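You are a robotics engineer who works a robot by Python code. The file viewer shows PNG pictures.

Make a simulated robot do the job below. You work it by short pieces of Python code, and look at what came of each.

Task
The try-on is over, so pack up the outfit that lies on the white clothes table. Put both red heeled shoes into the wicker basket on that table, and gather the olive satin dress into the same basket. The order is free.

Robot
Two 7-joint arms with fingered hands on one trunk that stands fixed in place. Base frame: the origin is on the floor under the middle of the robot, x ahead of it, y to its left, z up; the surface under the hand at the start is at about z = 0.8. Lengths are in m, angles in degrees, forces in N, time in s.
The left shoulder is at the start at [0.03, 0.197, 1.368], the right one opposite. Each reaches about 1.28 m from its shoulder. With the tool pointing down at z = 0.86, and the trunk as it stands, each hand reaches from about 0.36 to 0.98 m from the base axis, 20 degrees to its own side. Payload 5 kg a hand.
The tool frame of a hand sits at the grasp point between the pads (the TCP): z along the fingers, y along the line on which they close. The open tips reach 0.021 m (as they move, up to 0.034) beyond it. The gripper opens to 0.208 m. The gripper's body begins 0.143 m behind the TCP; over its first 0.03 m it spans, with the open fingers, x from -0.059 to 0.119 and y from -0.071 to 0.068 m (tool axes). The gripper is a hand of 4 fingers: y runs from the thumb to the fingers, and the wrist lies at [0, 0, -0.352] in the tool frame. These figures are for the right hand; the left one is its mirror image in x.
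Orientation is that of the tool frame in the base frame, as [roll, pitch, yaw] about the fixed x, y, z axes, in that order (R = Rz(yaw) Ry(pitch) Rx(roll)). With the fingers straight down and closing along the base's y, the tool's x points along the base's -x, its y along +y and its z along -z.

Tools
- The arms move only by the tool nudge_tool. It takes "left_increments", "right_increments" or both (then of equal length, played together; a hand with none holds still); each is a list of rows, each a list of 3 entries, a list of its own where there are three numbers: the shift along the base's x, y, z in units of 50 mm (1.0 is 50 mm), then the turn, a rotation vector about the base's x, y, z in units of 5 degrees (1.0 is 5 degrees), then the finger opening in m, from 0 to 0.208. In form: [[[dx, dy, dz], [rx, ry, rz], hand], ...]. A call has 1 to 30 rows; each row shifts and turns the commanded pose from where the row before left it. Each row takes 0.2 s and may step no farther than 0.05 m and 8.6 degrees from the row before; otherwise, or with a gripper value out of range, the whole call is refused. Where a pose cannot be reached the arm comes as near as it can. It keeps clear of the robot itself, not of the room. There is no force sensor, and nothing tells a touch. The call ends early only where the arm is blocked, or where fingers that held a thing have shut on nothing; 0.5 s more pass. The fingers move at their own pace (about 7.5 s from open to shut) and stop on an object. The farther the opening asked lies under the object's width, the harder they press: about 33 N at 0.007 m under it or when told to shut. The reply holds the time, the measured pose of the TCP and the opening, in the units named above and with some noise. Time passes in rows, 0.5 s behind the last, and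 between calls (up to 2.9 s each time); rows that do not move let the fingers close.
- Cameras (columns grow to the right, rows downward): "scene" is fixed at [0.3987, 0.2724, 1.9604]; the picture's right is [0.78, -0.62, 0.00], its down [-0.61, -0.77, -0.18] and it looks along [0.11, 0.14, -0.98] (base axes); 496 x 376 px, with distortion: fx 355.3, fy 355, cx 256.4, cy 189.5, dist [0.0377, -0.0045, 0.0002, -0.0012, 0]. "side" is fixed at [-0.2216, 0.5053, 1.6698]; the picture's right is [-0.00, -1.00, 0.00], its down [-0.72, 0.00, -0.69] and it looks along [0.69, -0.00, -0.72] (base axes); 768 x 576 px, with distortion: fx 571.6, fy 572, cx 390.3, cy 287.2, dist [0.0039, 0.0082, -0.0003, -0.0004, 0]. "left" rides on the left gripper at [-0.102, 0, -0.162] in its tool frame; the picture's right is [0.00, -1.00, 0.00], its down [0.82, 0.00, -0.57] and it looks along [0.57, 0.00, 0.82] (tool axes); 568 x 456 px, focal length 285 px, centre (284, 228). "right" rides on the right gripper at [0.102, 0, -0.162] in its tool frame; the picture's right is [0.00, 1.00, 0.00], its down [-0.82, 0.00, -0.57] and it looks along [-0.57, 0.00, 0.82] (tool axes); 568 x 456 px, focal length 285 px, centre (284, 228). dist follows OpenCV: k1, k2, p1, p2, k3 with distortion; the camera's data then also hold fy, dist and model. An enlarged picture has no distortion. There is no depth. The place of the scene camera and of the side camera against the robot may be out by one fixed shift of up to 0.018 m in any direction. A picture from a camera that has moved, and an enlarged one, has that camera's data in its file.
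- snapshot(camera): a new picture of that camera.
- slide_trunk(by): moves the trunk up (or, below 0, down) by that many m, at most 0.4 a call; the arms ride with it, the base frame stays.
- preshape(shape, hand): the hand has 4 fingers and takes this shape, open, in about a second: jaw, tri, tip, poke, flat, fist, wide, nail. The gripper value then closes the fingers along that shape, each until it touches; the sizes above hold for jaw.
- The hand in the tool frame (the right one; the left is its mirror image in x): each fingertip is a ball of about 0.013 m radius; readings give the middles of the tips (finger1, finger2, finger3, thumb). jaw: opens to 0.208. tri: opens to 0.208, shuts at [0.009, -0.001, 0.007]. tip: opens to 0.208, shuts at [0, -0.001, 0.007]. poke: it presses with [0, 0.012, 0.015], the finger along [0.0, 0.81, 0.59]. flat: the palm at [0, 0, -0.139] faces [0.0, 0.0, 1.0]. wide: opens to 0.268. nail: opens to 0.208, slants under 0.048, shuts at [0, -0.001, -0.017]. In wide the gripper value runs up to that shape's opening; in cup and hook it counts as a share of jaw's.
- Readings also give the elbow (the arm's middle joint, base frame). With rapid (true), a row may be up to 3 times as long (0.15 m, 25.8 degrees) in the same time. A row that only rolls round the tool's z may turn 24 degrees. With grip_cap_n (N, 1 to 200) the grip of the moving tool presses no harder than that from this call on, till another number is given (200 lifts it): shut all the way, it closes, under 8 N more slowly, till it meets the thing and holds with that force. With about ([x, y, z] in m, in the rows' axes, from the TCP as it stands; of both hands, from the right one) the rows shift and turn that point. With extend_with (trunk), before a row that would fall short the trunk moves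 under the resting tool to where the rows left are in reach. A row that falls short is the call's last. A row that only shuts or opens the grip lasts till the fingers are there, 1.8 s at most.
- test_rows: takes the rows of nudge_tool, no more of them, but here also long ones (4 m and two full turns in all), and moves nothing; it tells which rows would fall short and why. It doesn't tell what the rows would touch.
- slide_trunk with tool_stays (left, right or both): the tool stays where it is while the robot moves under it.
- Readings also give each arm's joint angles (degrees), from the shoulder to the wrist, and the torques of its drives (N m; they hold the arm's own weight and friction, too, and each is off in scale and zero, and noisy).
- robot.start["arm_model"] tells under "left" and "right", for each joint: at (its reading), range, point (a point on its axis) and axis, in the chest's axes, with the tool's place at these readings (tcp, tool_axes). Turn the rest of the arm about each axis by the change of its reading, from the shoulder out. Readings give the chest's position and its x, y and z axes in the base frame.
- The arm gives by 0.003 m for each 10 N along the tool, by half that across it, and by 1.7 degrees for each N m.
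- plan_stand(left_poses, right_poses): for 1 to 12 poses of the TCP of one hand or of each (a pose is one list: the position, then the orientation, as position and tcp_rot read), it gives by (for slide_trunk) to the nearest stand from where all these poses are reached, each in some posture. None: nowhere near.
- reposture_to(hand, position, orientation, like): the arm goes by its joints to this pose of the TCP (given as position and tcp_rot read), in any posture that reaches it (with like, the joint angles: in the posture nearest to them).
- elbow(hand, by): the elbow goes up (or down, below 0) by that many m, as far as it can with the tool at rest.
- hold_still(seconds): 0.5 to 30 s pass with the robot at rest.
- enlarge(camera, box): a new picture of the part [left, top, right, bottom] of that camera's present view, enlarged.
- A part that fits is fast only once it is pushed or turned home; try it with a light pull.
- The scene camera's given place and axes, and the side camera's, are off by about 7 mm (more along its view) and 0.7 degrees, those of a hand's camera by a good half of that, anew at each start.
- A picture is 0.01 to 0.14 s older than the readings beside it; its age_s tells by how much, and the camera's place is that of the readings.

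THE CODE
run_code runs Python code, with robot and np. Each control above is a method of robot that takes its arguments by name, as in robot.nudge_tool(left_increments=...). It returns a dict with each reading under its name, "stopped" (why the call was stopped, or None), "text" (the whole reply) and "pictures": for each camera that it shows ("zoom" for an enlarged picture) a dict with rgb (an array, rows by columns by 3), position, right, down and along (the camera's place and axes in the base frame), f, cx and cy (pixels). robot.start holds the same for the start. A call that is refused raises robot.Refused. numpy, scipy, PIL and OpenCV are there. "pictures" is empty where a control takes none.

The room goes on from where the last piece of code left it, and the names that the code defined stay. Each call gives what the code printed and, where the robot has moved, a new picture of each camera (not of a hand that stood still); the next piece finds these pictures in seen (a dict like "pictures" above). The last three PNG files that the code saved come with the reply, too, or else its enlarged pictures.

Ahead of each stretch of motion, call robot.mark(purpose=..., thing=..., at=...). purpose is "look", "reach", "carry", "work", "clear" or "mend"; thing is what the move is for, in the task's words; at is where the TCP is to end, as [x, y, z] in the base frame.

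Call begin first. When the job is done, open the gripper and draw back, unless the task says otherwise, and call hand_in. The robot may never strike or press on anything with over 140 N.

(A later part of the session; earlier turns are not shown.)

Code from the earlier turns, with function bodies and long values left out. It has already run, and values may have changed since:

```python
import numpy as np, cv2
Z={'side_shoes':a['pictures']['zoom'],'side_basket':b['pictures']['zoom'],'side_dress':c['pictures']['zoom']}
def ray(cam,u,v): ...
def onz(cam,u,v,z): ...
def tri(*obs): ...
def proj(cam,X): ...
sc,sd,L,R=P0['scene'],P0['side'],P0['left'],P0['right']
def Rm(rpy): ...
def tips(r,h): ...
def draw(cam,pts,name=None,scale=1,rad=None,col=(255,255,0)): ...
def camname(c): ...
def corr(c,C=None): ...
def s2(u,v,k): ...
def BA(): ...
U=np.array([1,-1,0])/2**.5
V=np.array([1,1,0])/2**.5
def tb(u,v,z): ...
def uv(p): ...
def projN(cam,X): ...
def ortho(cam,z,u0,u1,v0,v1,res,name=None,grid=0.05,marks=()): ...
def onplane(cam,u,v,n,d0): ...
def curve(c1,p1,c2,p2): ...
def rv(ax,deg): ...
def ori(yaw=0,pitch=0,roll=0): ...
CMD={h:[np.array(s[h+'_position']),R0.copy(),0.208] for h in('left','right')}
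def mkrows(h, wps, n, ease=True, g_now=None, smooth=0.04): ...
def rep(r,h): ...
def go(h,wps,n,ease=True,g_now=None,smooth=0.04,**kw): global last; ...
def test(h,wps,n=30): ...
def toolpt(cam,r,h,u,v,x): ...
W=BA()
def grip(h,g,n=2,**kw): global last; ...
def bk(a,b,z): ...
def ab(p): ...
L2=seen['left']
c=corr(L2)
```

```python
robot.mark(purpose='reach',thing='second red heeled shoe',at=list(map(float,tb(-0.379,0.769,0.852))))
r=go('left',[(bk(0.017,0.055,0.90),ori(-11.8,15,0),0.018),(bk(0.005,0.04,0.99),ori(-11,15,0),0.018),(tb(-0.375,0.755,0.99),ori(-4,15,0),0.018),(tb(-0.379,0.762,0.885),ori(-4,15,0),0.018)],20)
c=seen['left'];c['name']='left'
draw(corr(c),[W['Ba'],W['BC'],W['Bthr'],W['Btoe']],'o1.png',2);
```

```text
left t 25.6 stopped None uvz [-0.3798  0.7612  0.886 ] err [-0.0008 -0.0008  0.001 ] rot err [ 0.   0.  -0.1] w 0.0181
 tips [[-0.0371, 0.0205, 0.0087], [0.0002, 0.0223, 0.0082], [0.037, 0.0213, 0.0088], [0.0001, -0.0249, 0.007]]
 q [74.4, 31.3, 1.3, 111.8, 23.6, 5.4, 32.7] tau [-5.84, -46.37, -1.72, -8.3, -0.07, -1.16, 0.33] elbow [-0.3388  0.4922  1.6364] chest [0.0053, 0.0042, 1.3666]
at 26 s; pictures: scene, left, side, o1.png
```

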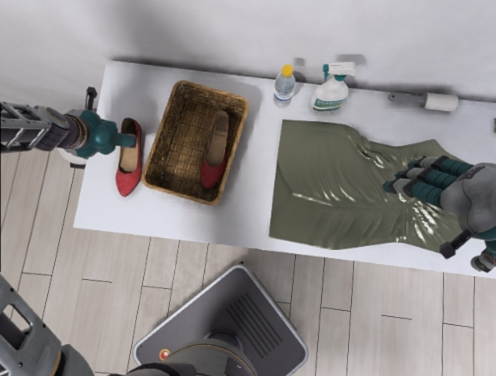

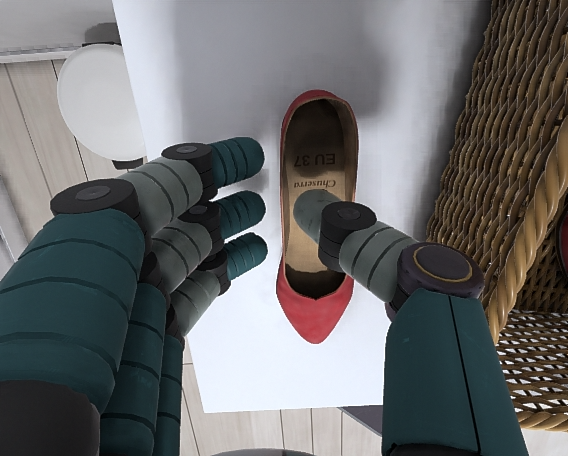

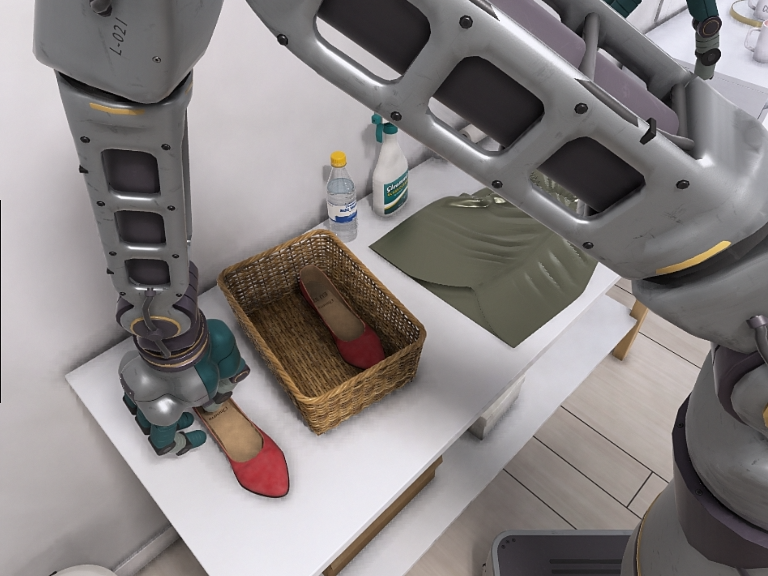

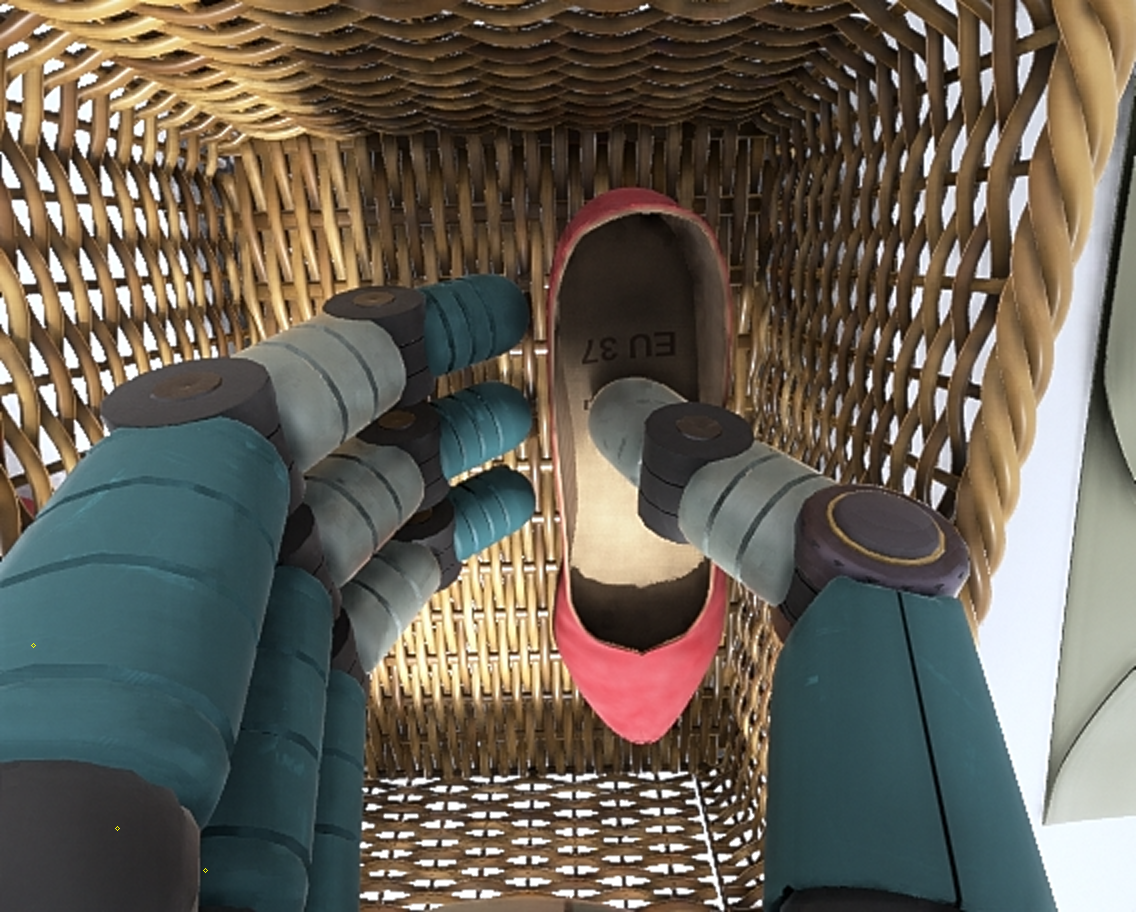

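```python
c=seen['left'];c['name']='left'
print([proj(corr(c),W[k]) for k in ['Ba','BC','Bthr','Btoe']])
r=go('left',[(tb(-0.379,0.769,0.8525),ori(-4,15,0),0.018)],5)
r=grip('left',0.0,3)
print([uv(t) for t in tips(r,'left')])
wB=[(tb(-0.38,0.77,0.98),ori(-4,15,0),0.0),(tb(-0.34,0.765,1.03),ori(-30,15,0),0.0),(tb(-0.25,0.74,1.035),ori(-110,15,0),0.0),(bk(-0.02,-0.06,1.02),ori(-191.8,15,0),0.0)]
test('left',wB+[(bk(-0.02,-0.06,0.861),None,None)])
```

```text
[array([296.6562, 186.0293]), array([332.7619, 185.3571]), array([315.5228, 301.3327]), array([313.541 , 341.9923])]
left t 27.1 stopped None uvz [-0.3813  0.769   0.8529] err [-0.0023 -0.      0.0004] rot err [-0.1   0.01 -0.1 ] w 0.0181
 tips [[-0.0371, 0.0205, 0.0087], [0.0002, 0.0223, 0.0082], [0.037, 0.0213, 0.0088], [0.0001, -0.0249, 0.007]]
 q [75.3, 35.4, 2.5, 109.3, 23.6, 3.8, 32.1] tau [-5.21, -48.05, -1.51, -7.28, -0.03, -1.43, 0.25] elbow [-0.3483  0.5086  1.6067] chest [0.0054, 0.0041, 1.3666]
left t 28.6 stopped None uvz [-0.3804  0.7688  0.8523] err [-0.0014 -0.0002 -0.0002] rot err [-0.09  0.1   0.23] w 0.0079
 tips [[-0.0369, 0.0091, 0.0068], [0.0006, 0.0101, 0.0071], [0.0374, 0.0101, 0.0063], [-0.0008, -0.0197, 0.0043]]
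 q [75.4, 35.4, 2.7, 109.4, 23.6, 3.5, 32.1] tau [-6.77, -48.68, -1.73, -7.74, -0.09, -1.25, 0.33] elbow [-0.3526  0.5036  1.6059] chest [0.0054, 0.0043, 1.3666]
[array([-0.387 ,  0.8067,  0.8552]), array([-0.3904,  0.7707,  0.8453]), array([-0.3928,  0.735 ,  0.8366]), array([-0.3606,  0.7693,  0.8483])]
every row is in reach
left fingertips at the last pose, as now bent (base frame): [[0.373, 0.584, 0.864], [0.403, 0.603, 0.854], [0.433, 0.622, 0.845], [0.387, 0.628, 0.857]]
at 29 s; pictures: scene, left, side
```

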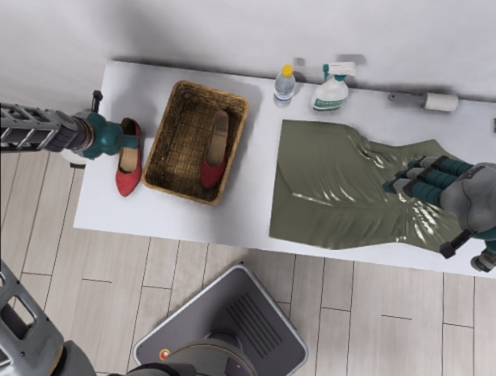

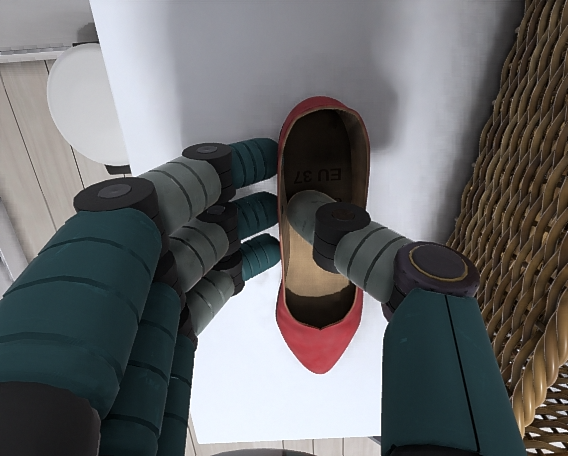

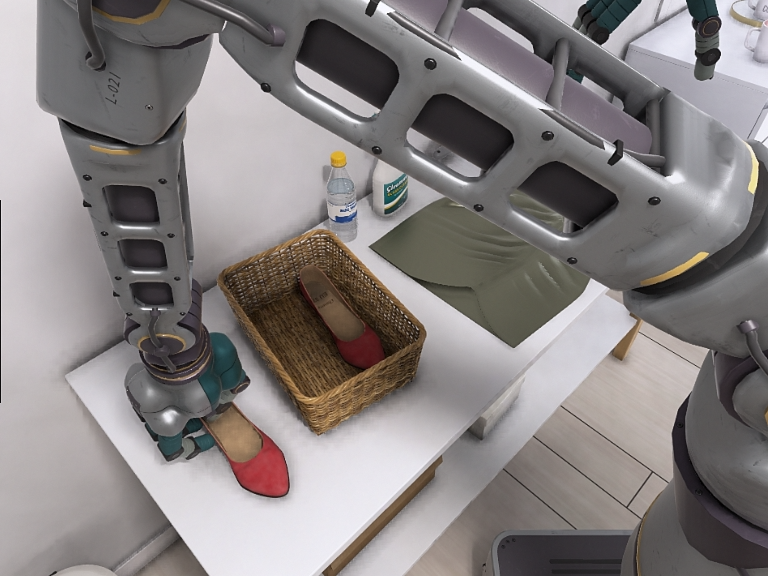

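```python
robot.mark(purpose='carry',thing='second red heeled shoe',at=list(map(float,bk(-0.02,-0.06,0.861))))
r=go('left',[(tb(-0.38,0.769,0.99),ori(-4,15,0),0.0)],9)
```

```text
left t 30.9 stopped None uvz [-0.3804  0.769   0.9893] err [-0.0004 -0.     -0.0007] rot err [0.11 0.09 0.03] w 0.0076
 tips [[-0.0369, 0.0091, 0.0068], [0.0, 0.0084, 0.007], [0.0369, 0.0106, 0.0078], [-0.0008, -0.0197, 0.0043]]
 q [64.0, 20.8, -9.5, 113.4, 21.4, 14.8, 37.9] tau [-6.77, -44.23, -3.24, -12.34, 0.15, -1.47, 0.43] elbow [-0.29    0.4513  1.7077] chest [0.0054, 0.0041, 1.3665]
at 31 s; pictures: scene, left, side
```

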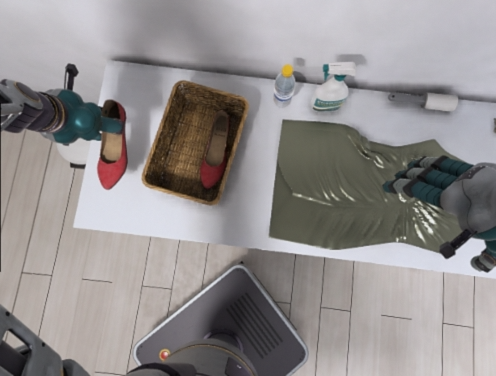

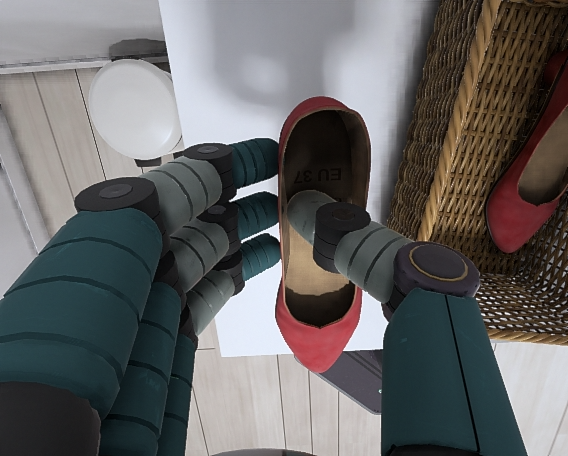

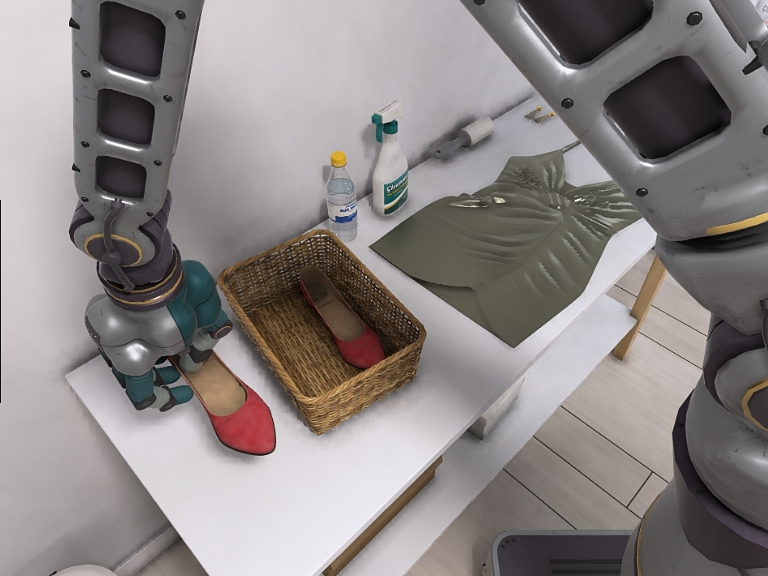

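```python
wB=[(tb(-0.35,0.763,1.025),ori(-35,15,0),0.0),(tb(-0.25,0.74,1.03),ori(-113,15,0),0.0),(bk(-0.019,-0.06,1.015),ori(-191.3,15,0),0.0)]
rows,_=mkrows('left',wB,30);print(max(np.linalg.norm(x[1])*5 for x in rows))
r=go('left',wB,30)
```

```text
8.06241592682274
left t 37.2 stopped None uvz [-0.1484  0.7148  1.014 ] err [-0.0003 -0.0004 -0.001 ] rot err [-0.14 -0.17  0.25] w 0.007
 tips [[-0.0369, 0.0091, 0.0068], [0.0, 0.0084, 0.007], [0.0368, 0.009, 0.0072], [0.0003, -0.0209, 0.0043]]
 q [63.8, 29.3, 24.8, 103.5, -34.9, 56.5, -74.1] tau [-10.26, -45.18, 5.67, -10.73, 0.27, 1.26, 0.33] elbow [-0.2728  0.506   1.665 ] chest [0.0054, 0.0032, 1.367]
at 37 s; pictures: scene, left, side
```

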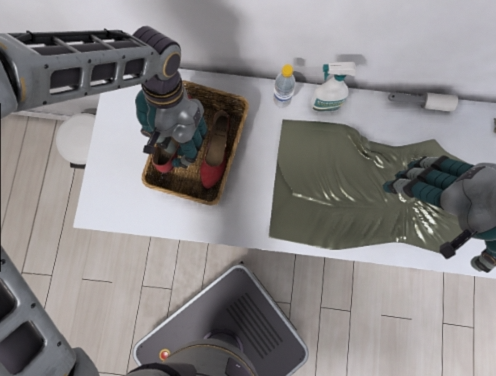

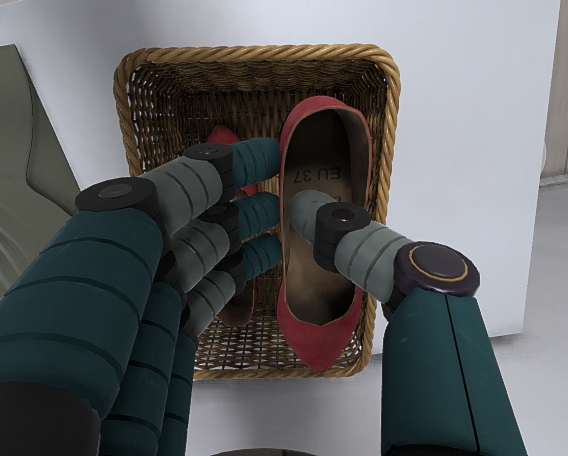

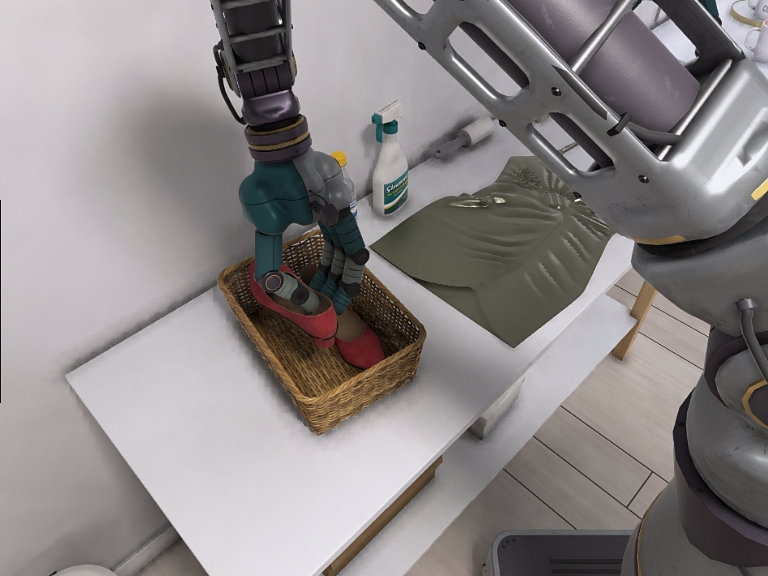

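```python
c=seen['left'];c['name']='left';c=corr(c)
for q in [(128,100),(387,100),(250,62),(378,200)]: print(q,ab(onz(c,*q,0.921)))
r=go('left',[(bk(-0.017,-0.06,0.862),ori(-191.3,15,0),0.0)],12)
```

```text
(128, 100) [ 0.113  -0.1402  0.921 ]
(387, 100) [-0.1134 -0.1347  0.921 ]
(250, 62) [ 0.0045 -0.1668  0.921 ]
(378, 200) [-0.1135 -0.0449  0.921 ]
left t 39.9 stopped None uvz [-0.1477  0.7117  0.8617] err [-0.0015 -0.0032 -0.0003] rot err [-0.14 -0.17 -0.05] w 0.0069
 tips [[-0.0369, 0.0091, 0.0068], [0.0, 0.0084, 0.007], [0.0368, 0.009, 0.0072], [0.0003, -0.0209, 0.0043]]
 q [61.7, 43.5, 18.9, 100.1, -42.8, 46.7, -69.6] tau [-12.07, -47.39, 5.34, -6.7, 0.15, 0.9, 0.29] elbow [-0.2712  0.5742  1.5636] chest [0.0052, 0.0034, 1.3667]
at 40 s; pictures: scene, left, side
```

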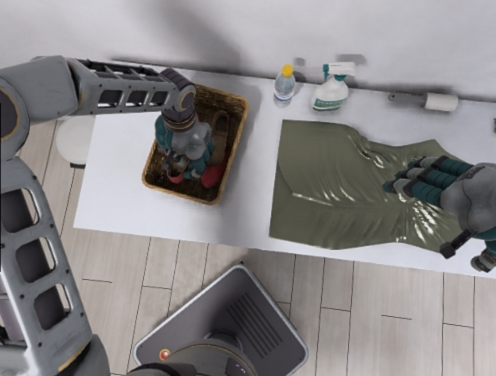

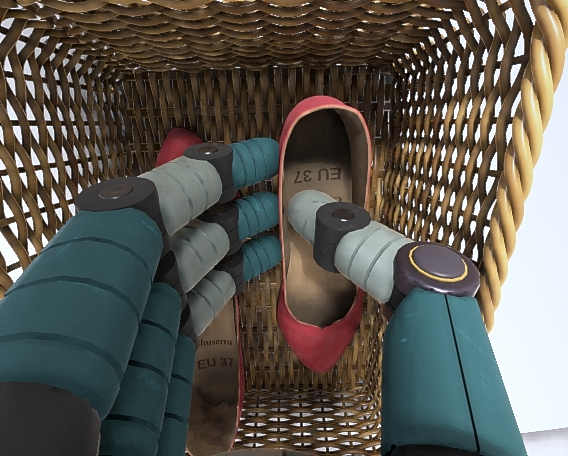

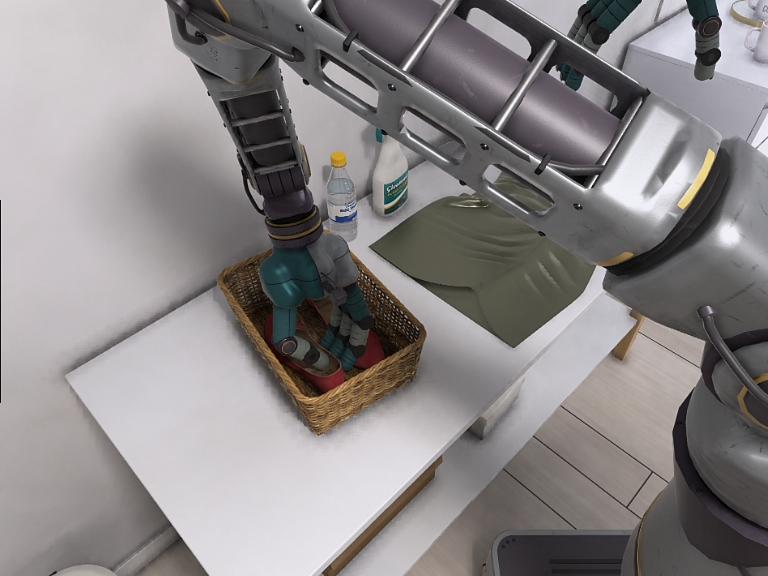

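```python
parkL=tb(-0.50,0.62,1.17)
wP=[(bk(-0.015,-0.055,0.90),ori(-191.3,15,0),0.018),(bk(-0.012,-0.045,1.0),ori(-191.3,15,0),0.018),(parkL,ori(-165,0,0),0.018)]
test('left',wP)
robot.mark(purpose='clear',thing='second red heeled shoe',at=list(map(float,parkL)))
r=go('left',[(bk(-0.0155,-0.06,0.862),None,0.018)],4,g_now=0.018)
```

```text
every row is in reach
left fingertips at the last pose, as now bent (base frame): [[0.073, 0.754, 1.163], [0.091, 0.786, 1.163], [0.11, 0.819, 1.163], [0.065, 0.802, 1.165]]
left t 41.8 stopped None uvz [-0.1446  0.7128  0.8616] err [ 0.0001 -0.0019 -0.0004] rot err [-0.14 -0.17 -0.05] w 0.0185
 tips [[-0.0374, 0.0221, 0.0084], [0.0, 0.0208, 0.0082], [0.038, 0.0219, 0.0084], [0.0003, -0.0245, 0.0061]]
 q [61.5, 43.5, 18.8, 100.1, -42.9, 46.6, -69.4] tau [-11.97, -47.37, 5.35, -5.57, 0.33, 0.98, 0.33] elbow [-0.2711  0.574   1.563 ] chest [0.0053, 0.0035, 1.3667]
at 42 s; pictures: scene, left, side
```

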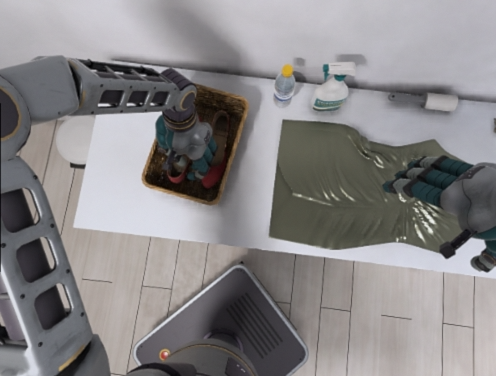

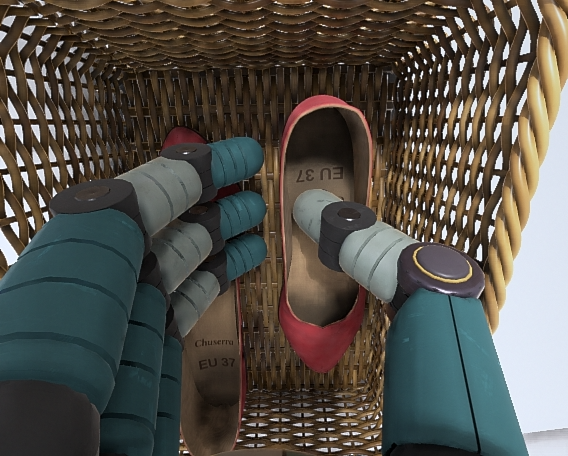

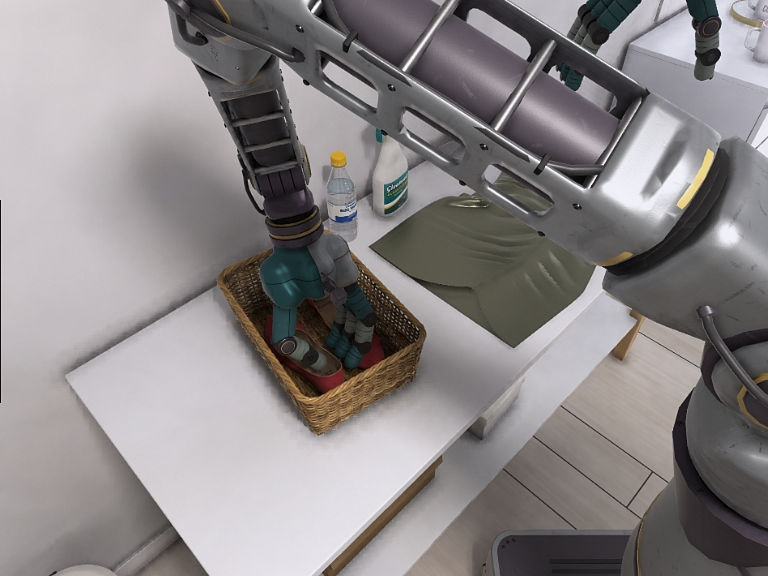

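```python
wP[-1]=(parkL,ori(-165,0,0),0.07)
r=go('left',wP,18)
gD=tb(0.54,0.712,0.82)
test('right',[(gD+[0,0,0.05],ori(-90),0.16),(gD,None,None),(tb(0.48,0.70,1.2),ori(-90,10),None),(tb(0.35,0.70,1.42),ori(-90,25),None),(bk(0,0,1.42),ori(-90,30),None),(bk(0,0,0.96),ori(-90,20),None)])
def orR(yaw=-90,tilt=0,roll=0): return rv(V,roll)@rv(U,tilt)@ori(yaw)
for tl in (15,25):
  test('right',[(gD+[0,0,0.05],orR(-90),0.16),(gD,None,None),(tb(0.48,0.70,1.2),orR(-90,10),None),(tb(0.35,0.70,1.42),orR(-90,tl),None),(bk(0,0,1.42),orR(-90,tl),None),(bk(0,0.04,0.96),orR(-90,tl-5),None)])
```

```text
left t 45.9 stopped None uvz [-0.5016  0.6191  1.1703] err [-0.0016 -0.0009  0.0003] rot err [-0.04 -0.22  0.1 ] w 0.0676
 tips [[-0.0376, 0.0478, 0.0091], [0.0002, 0.0464, 0.0083], [0.0368, 0.0485, 0.0081], [0.0004, -0.05, 0.0057]]
 q [97.1, 4.4, 13.4, 107.4, -3.9, 48.5, -111.7] tau [-3.16, -38.04, -4.15, -15.56, -0.03, -0.36, 0.36] elbow [-0.2843  0.3274  1.7881] chest [0.0034, 0.0035, 1.367]
right hand would fall short: row 19, 20, 21, 22, 23, 24, 25, 26, 27, 28, 29, 30 (row 19: the arm is stretched; short by 0.045 m and 0.0 degrees; no clear posture reaches the last pose from here; it does with the tool turned by [29.0, 1.0, 7.0] degrees about the base axes; with extend_with the robot looks for a place from which the rows are in reach)
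right fingertips at the last pose, as now bent (base frame): [[0.519, 0.733, 0.94], [0.544, 0.709, 0.952], [0.568, 0.684, 0.965], [0.377, 0.543, 0.955]]
every row is in reach
right fingertips at the last pose, as now bent (base frame): [[0.548, 0.76, 0.973], [0.574, 0.734, 0.973], [0.6, 0.708, 0.973], [0.41, 0.57, 0.935]]
every row is in reach
right fingertips at the last pose, as now bent (base frame): [[0.545, 0.758, 0.993], [0.571, 0.731, 0.993], [0.598, 0.705, 0.993], [0.415, 0.575, 0.915]]
at 46 s; pictures: scene, left, side
```

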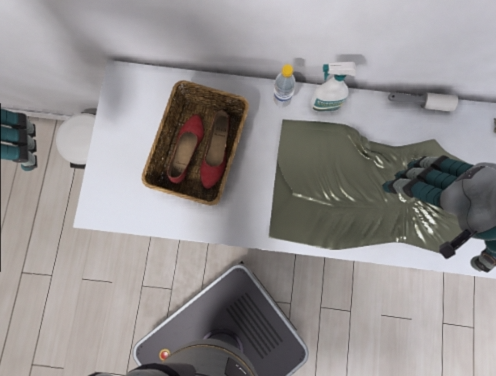

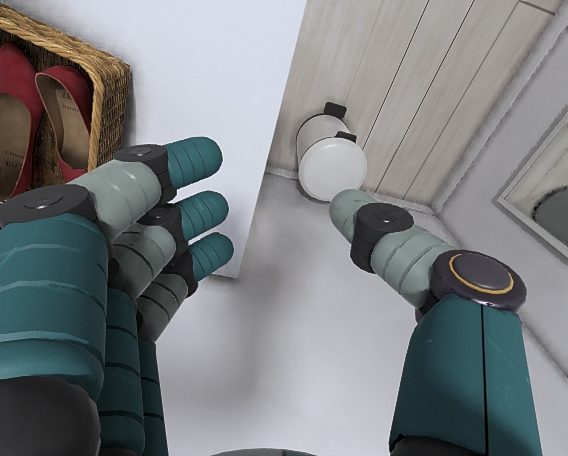

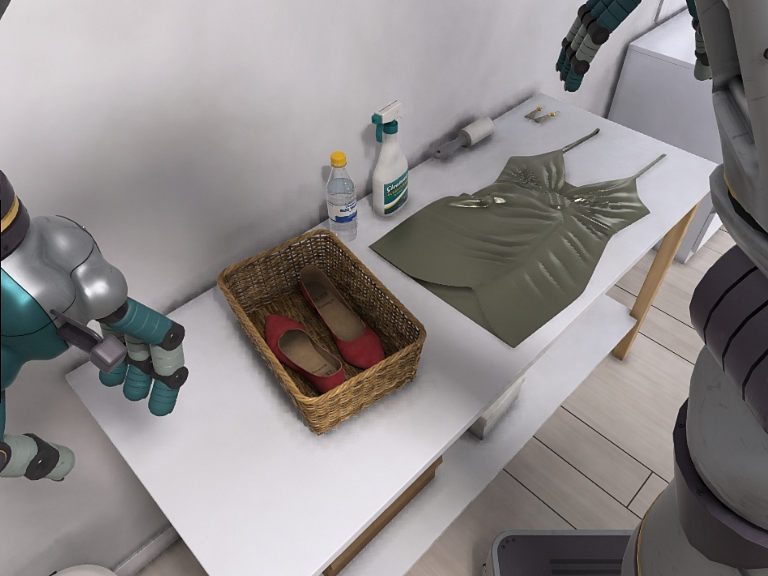

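```python
robot.mark(purpose='reach',thing='olive satin dress',at=list(map(float,gD)))
r=go('right',[(tb(0.54,0.712,0.85),orR(-90),0.16)],17,g_now=0.16)
print([uv(t) for t in tips(r,'right')])
```

```text
right t 50.4 stopped None uvz [0.542  0.7117 0.8517] err [ 0.002  -0.0003  0.0017] rot err [-0.   0.  -0.2] w 0.1584
 tips [[0.0368, 0.092, 0.0089], [0.0001, 0.0916, 0.0094], [-0.0369, 0.0928, 0.0083], [0.0004, -0.0957, 0.0055]]
 q [-15.5, 101.2, 1.2, 10.5, -21.1, 74.7, -22.7] tau [-22.26, -77.02, 2.54, -28.39, 0.13, -0.11, -0.54] elbow [0.3591 0.3113 1.2833] chest [0.0045, 0.0036, 1.3666]
[array([0.5055, 0.8038, 0.8428]), array([0.5422, 0.8033, 0.8423]), array([0.5792, 0.8044, 0.8434]), array([0.5413, 0.616 , 0.8462])]
at 50 s; pictures: scene, right, side
```

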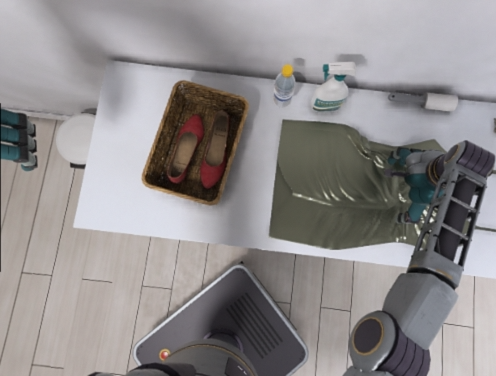

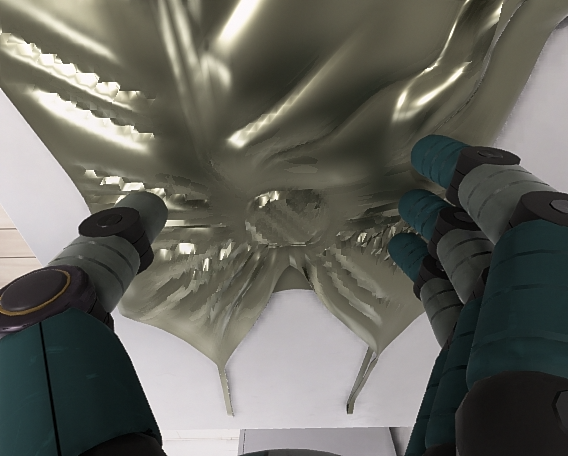

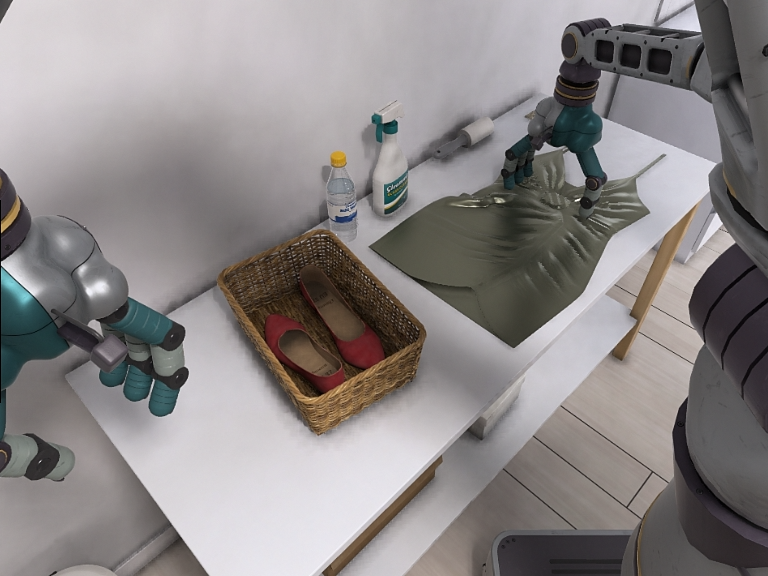

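```python
R1=seen['right'];R1['name']='right'
print('armN',uv(tri((corr(R1),124,316),(corr(R),191,159))[0]),'strN',uv(tri((corr(R1),231,415),(corr(R),165,251))[0]))
CMD['right'][0]=np.array(last['right_position'])
test('right',[(tb(0.532,0.708,0.818),orR(-90),0.16)],5)
r=go('right',[(tb(0.532,0.708,0.823),orR(-90),0.16)],6)
print([uv(t) for t in tips(r,'right')])
```

```text
armN [0.7046 0.5253 0.8042] strN [0.9607 0.6169 0.805 ]
every row is in reach
right fingertips at the last pose, as now bent (base frame): [[0.914, 0.216, 0.809], [0.94, 0.19, 0.809], [0.966, 0.164, 0.809], [0.807, 0.057, 0.812]]
right t 51.9 stopped None uvz [0.5318 0.7079 0.8236] err [-0.0002 -0.0001  0.0006] rot err [ 0.2  0.1 -0.3] w 0.1584
 tips [[0.0367, 0.0927, 0.0085], [0.0001, 0.0916, 0.0094], [-0.0374, 0.0924, 0.009], [0.0004, -0.0957, 0.0055]]
 q [-15.6, 97.5, -0.5, 22.0, -20.1, 67.0, -20.1] tau [-22.64, -74.09, 3.99, -26.55, 0.25, -0.11, -0.45] elbow [0.3695 0.3093 1.311 ] chest [0.0035, 0.0028, 1.3663]
[array([0.4956, 0.8008, 0.8155]), array([0.5322, 0.7995, 0.8145]), array([0.5697, 0.8001, 0.8149]), array([0.5309, 0.6122, 0.8178])]
at 52 s; pictures: scene, right, side
```

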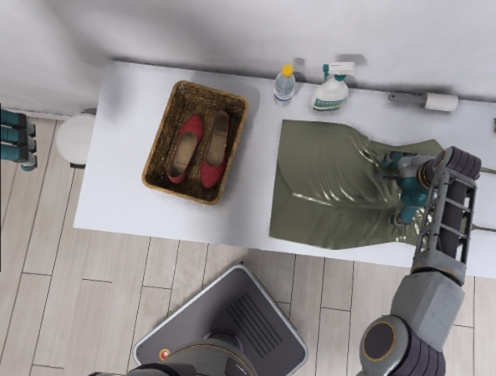

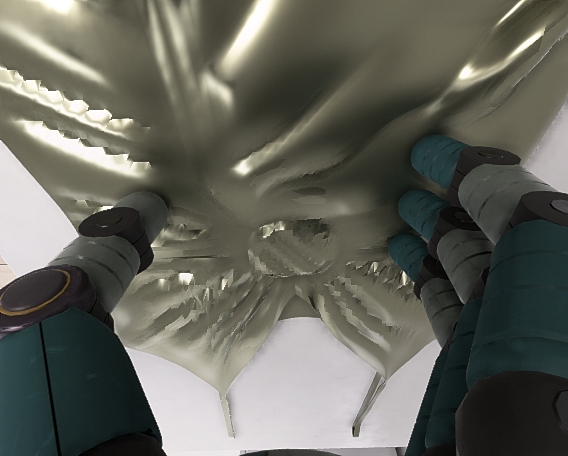

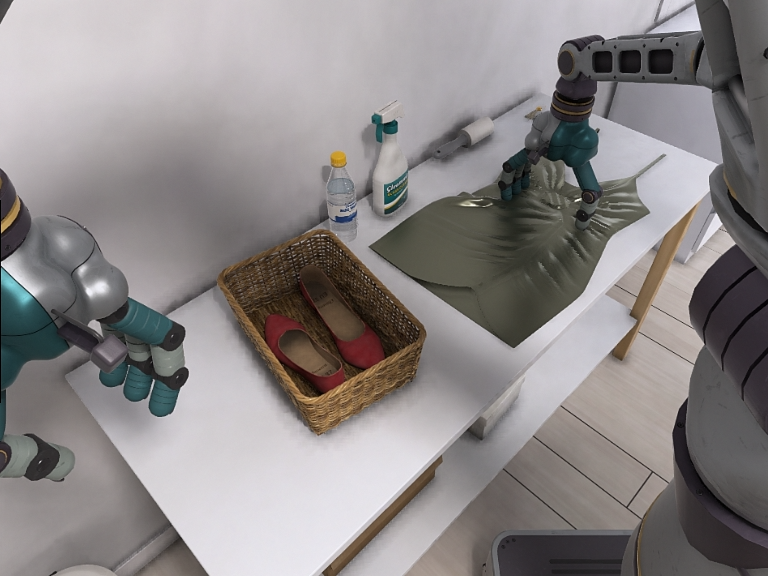

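```python
robot.mark(purpose='work',thing='olive satin dress',at=list(map(float,tb(0.532,0.708,0.821))))
r=go('right',[(tb(0.532,0.708,0.821),orR(-90),0.16)],1,ease=False)
r=grip('right',0.11,1)
```

```text
right t 52.5 stopped None uvz [0.5313 0.7097 0.8228] err [-0.0007  0.0017  0.0018] rot err [ 0.2  0.2 -0.2] w 0.1585
 tips [[0.0366, 0.0936, 0.0087], [0.0, 0.0933, 0.0071], [-0.0377, 0.093, 0.0082], [0.0004, -0.0957, 0.0055]]
 q [-15.6, 97.9, -0.5, 21.2, -20.1, 67.3, -20.3] tau [-22.79, -72.59, 2.81, -26.09, 0.12, -0.37, -0.5] elbow [0.3692 0.3125 1.3096] chest [0.0034, 0.0029, 1.3663]
right t 54.4 stopped None uvz [0.5312 0.7103 0.823 ] err [-0.0008  0.0023  0.002 ] rot err [ 0.4  0.1 -0.2] w 0.0716
 tips [[0.0364, 0.0475, 0.007], [-0.0001, 0.0465, 0.0064], [-0.0366, 0.047, 0.0065], [-0.0006, -0.0458, 0.0026]]
 q [-15.6, 98.1, -0.4, 20.8, -20.1, 67.5, -20.4] tau [-20.22, -71.15, 2.47, -23.21, -0.2, 0.4, -0.49] elbow [0.3694 0.3087 1.3065] chest [0.0035, 0.003, 1.3662]
at 55 s; pictures: scene, right, side
```

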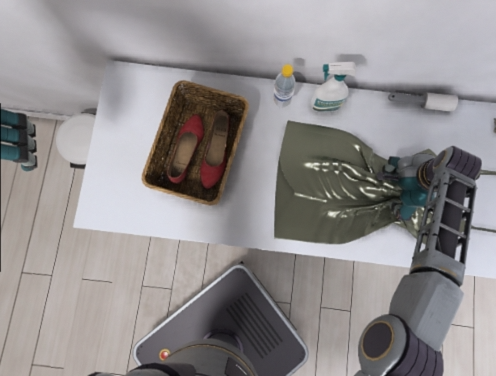

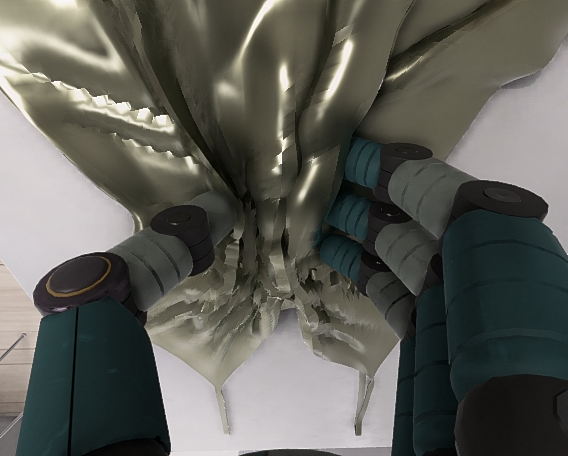

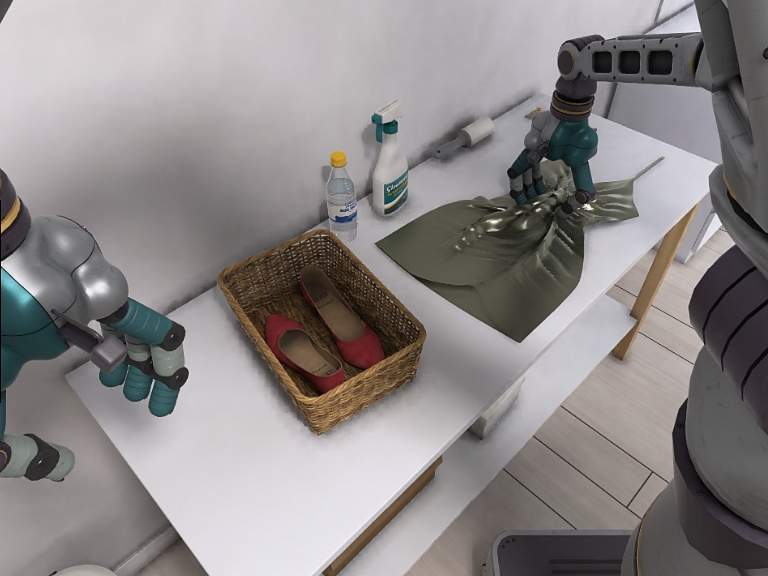

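```python
r=grip('right',0.0,2)
```

```text
right t 56.0 stopped None uvz [0.5306 0.7078 0.8214] err [-0.0014 -0.0002  0.0004] rot err [ 0.   0.1 -0.2] w 0.024
 tips [[0.0373, 0.0133, 0.0041], [-0.0001, 0.017, 0.0048], [-0.0365, 0.0125, 0.0036], [0.0002, -0.0149, -0.0024]]
 q [-15.6, 98.4, -0.5, 20.3, -20.1, 67.9, -20.5] tau [-22.59, -74.51, 2.62, -26.03, -0.15, -0.1, -0.38] elbow [0.37   0.3094 1.3045] chest [0.0037, 0.003, 1.3662]
at 56 s; pictures: scene, right, side
```

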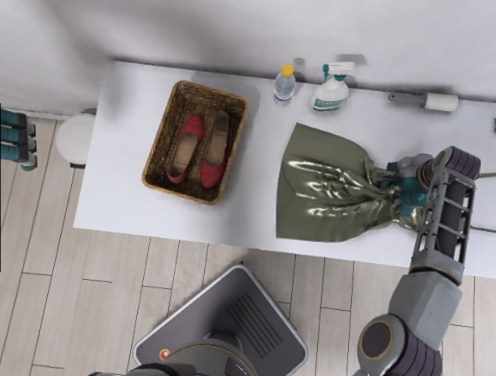

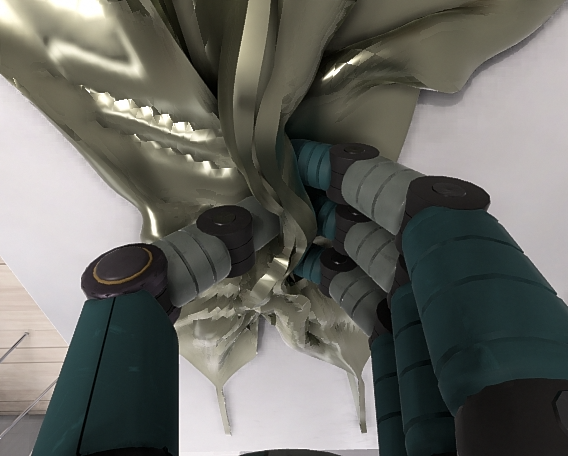

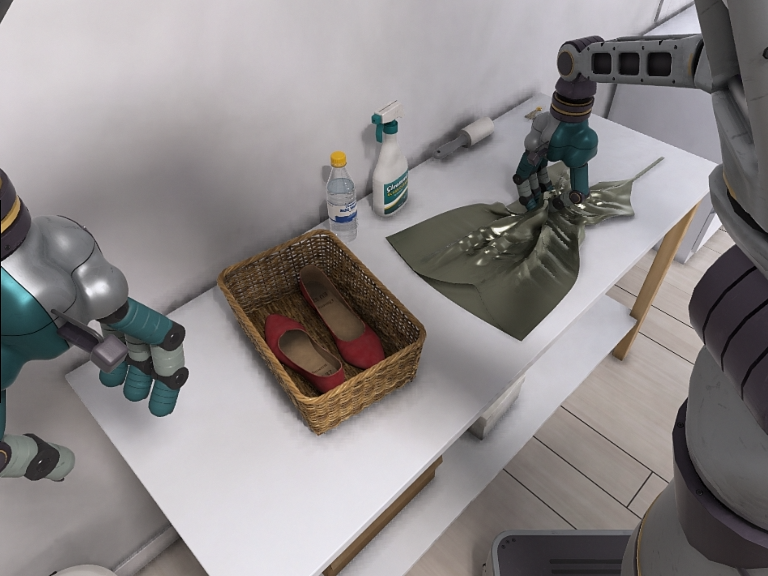

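```python
robot.mark(purpose='carry',thing='olive satin dress',at=list(map(float,bk(0,0,0.95))))
r=go('right',[(tb(0.52,0.705,0.93),orR(-90,3),0.0),(tb(0.47,0.70,1.24),orR(-90,11),0.0)],22)
```

```text
right t 62.3 stopped None uvz [0.4695 0.6993 1.241 ] err [-0.0005 -0.0007  0.001 ] rot err [ 0.1 -0.1 -0.1] w 0.0014
 tips [[0.0371, 0.0018, 0.0053], [-0.0007, 0.0172, 0.0114], [-0.0371, -0.0019, 0.0037], [-0.0005, -0.013, 0.0019]]
 q [-24.6, 53.4, 3.3, 61.6, -19.0, 64.3, -11.6] tau [-20.16, -68.3, 10.63, -31.05, 0.35, -0.68, -0.42] elbow [0.3721 0.1991 1.6638] chest [0.0036, 0.0028, 1.3663]
at 63 s; pictures: scene, right, side
```

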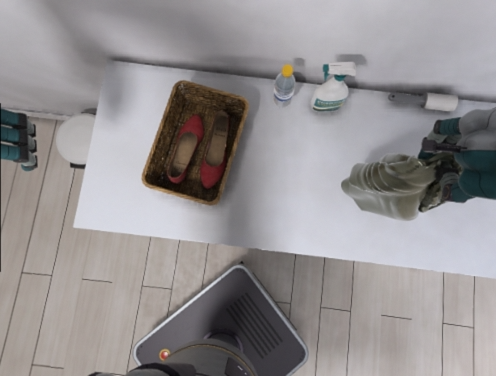

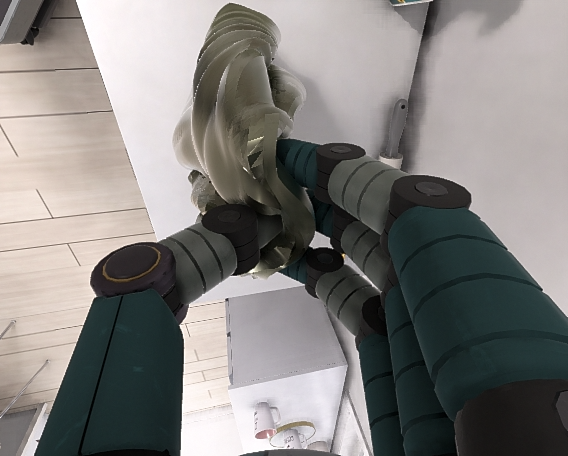

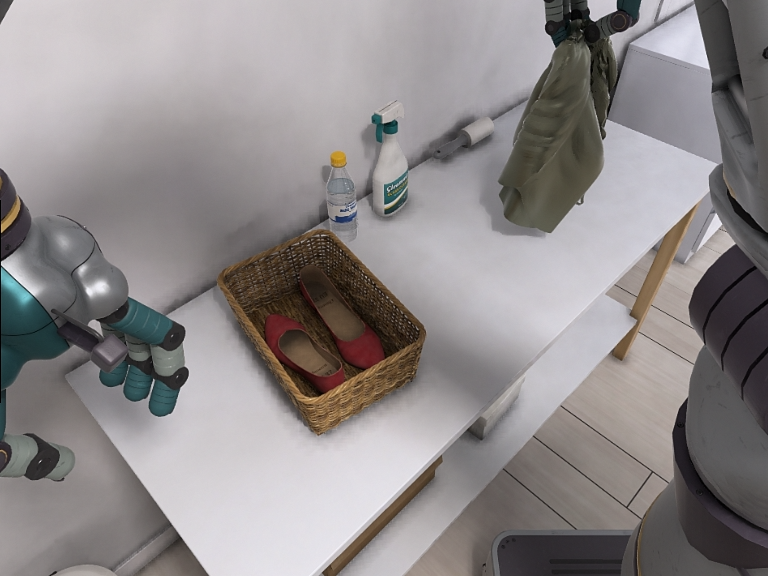

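```python
a=robot.enlarge(camera='side',box=[440,10,700,260]);Z['h1']=a['pictures']['zoom']
a=robot.enlarge(camera='right',box=[130,0,380,290]);Z['h2']=a['pictures']['zoom'];Z['h2']['name']='right'
a=robot.enlarge(camera='scene',box=[320,120,470,240]);Z['h3']=a['pictures']['zoom']
```

```text
at 68 s; pictures: 064_zoom.png, 065_zoom.png, 066_zoom.png
```

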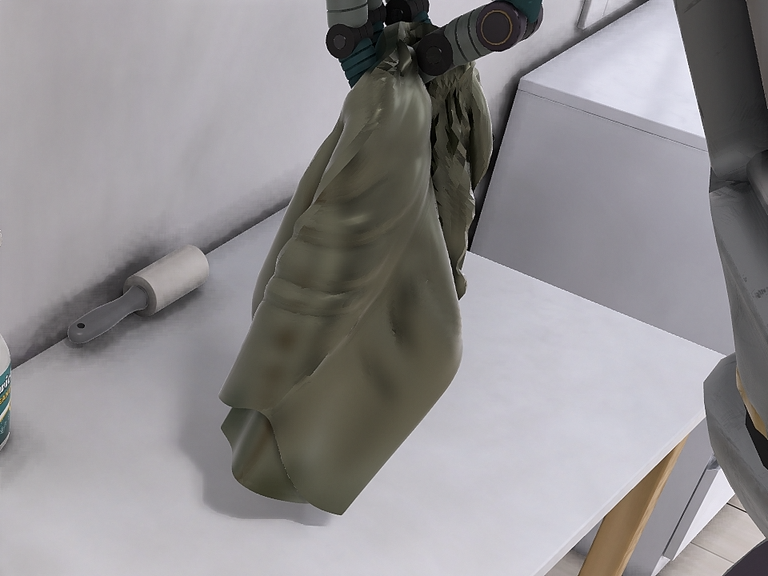

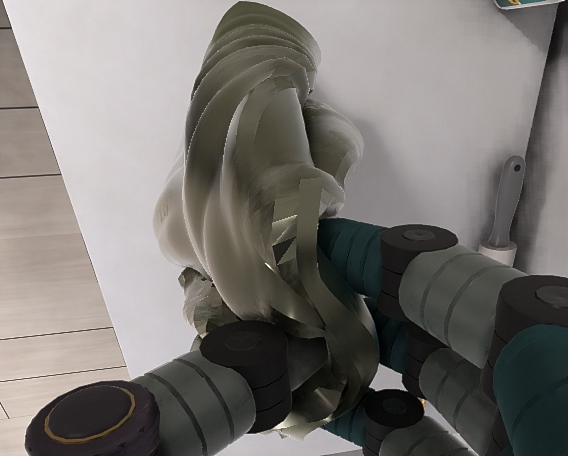

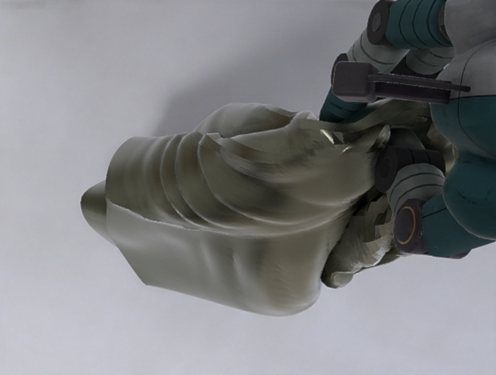

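```python
h1,h2,h3=[corr(Z[k]) for k in('h1','h2','h3')]
for nm,o in [('hem corner',[(h1,342,515),(h3,146,285)]),('notch',[(h1,258,409),(h3,106,203),(h2,240,2)]),('back hem',[(h1,240,484),(h3,82,205)]),('far hem',[(h1,220,397),(h3,130,137)]),('near bulge',[(h1,460,355),(h3,300,310),(h2,157,225)]),('far bulge',[(h3,235,103),(h2,361,140)]),('armpit',[(h1,463,295),(h3,340,287),(h2,181,275)])]:
    X,e=tri(*o);print(nm,uv(X),uv(X-CMD['right'][0]),e)
```

```text
hem corner [0.42   0.6243 0.8473] [-0.05   -0.0757 -0.3927] [0.001, 0.001]
notch [0.3397 0.6832 0.98  ] [-0.1303 -0.0168 -0.26  ] [0.0055, 0.007, 0.0019]
back hem [0.3376 0.6904 0.8948] [-0.1324 -0.0096 -0.3452] [0.0016, 0.0016]
far hem [0.3669 0.7481 0.9488] [-0.1031  0.0481 -0.2912] [0.0009, 0.0009]
near bulge [0.4996 0.5942 1.0056] [ 0.0296 -0.1058 -0.2344] [0.0021, 0.0104, 0.01]
far bulge [0.4214 0.7556 1.0688] [-0.0486  0.0556 -0.1712] [0.0006, 0.0006]
armpit [0.5215 0.6132 1.0469] [ 0.0515 -0.0868 -0.1931] [0.0014, 0.004, 0.0033]
at 68 s; pictures: none, as the robot has not moved
```

```python
wD=[(tb(0.36,0.71,1.38),orR(-70,16),0.0),(bk(-0.02,0.02,1.385),orR(-9.3,17),0.0)]
rows,_=mkrows('right',wD+[(bk(-0.02,0.0,1.25),orR(-9.3,15),0.0),(bk(0,0.10,0.93),orR(-9.3,15),0.0)],30,False)
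t=robot.test_rows(right_increments=rows)['text'];print(t)
if t.startswith('every'):
    r=go('right',wD,30,smooth=0.08)
```

```text
right hand would fall short: row 30 (row 30: the arm is stretched; short by 0.037 m and 0.0 degrees; no clear posture reaches the last pose from here; it does with the tool turned by [29.0, -5.0, 4.0] degrees about the base axes; with extend_with the robot looks for a place from which the rows are in reach)
right fingertips at the last pose, as now bent (base frame): [[0.509, 0.671, 0.915], [0.531, 0.705, 0.92], [0.57, 0.709, 0.935], [0.547, 0.679, 0.928]]
at 72 s; pictures: scene, side
```

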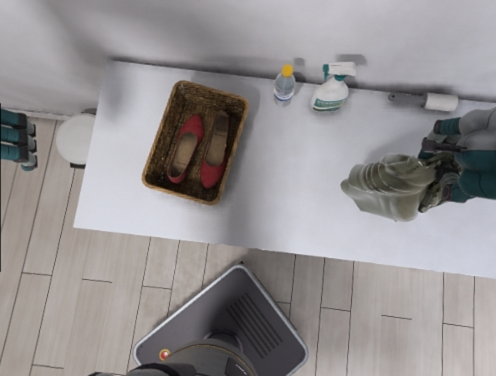

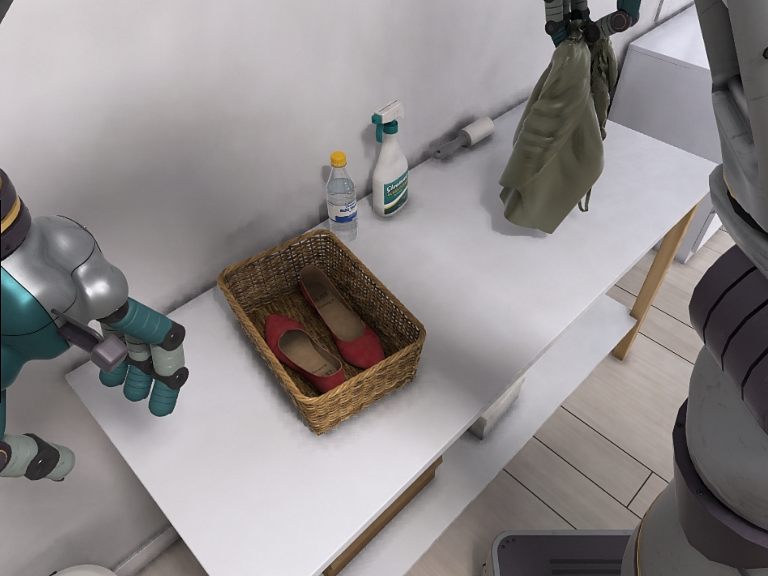

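```python
rows,_=mkrows('right',wD+[(bk(-0.02,0.0,1.25),orR(-9.3,17),0.0),(bk(0,0.10,0.93),orR(-9.3,28),0.0)],30,False)
t=robot.test_rows(right_increments=rows)['text'];print(t)
if t.startswith('every'):
    r=go('right',wD,30,smooth=0.08)
```

```text
every row is in reach
right fingertips at the last pose, as now bent (base frame): [[0.512, 0.674, 0.908], [0.532, 0.706, 0.922], [0.568, 0.707, 0.943], [0.547, 0.679, 0.927]]
right t 82.6 stopped None uvz [-0.1321  0.7937  1.3873] err [ 0.0041 -0.0007  0.0023] rot err [ 0.03  0.55 -0.82] w 0.0
 tips [[0.0367, -0.0023, 0.0042], [0.0, 0.0169, 0.0123], [-0.0365, -0.0039, 0.0029], [0.0002, -0.011, 0.0018]]
 q [-65.7, 80.8, 13.9, 9.8, -27.5, 92.0, -59.0] tau [-10.29, -78.87, 1.24, -28.71, -0.71, -1.23, -0.33] elbow [0.0114 0.298  1.5538] chest [0.0027, 0.0074, 1.3669]
at 83 s; pictures: scene, right, side
```

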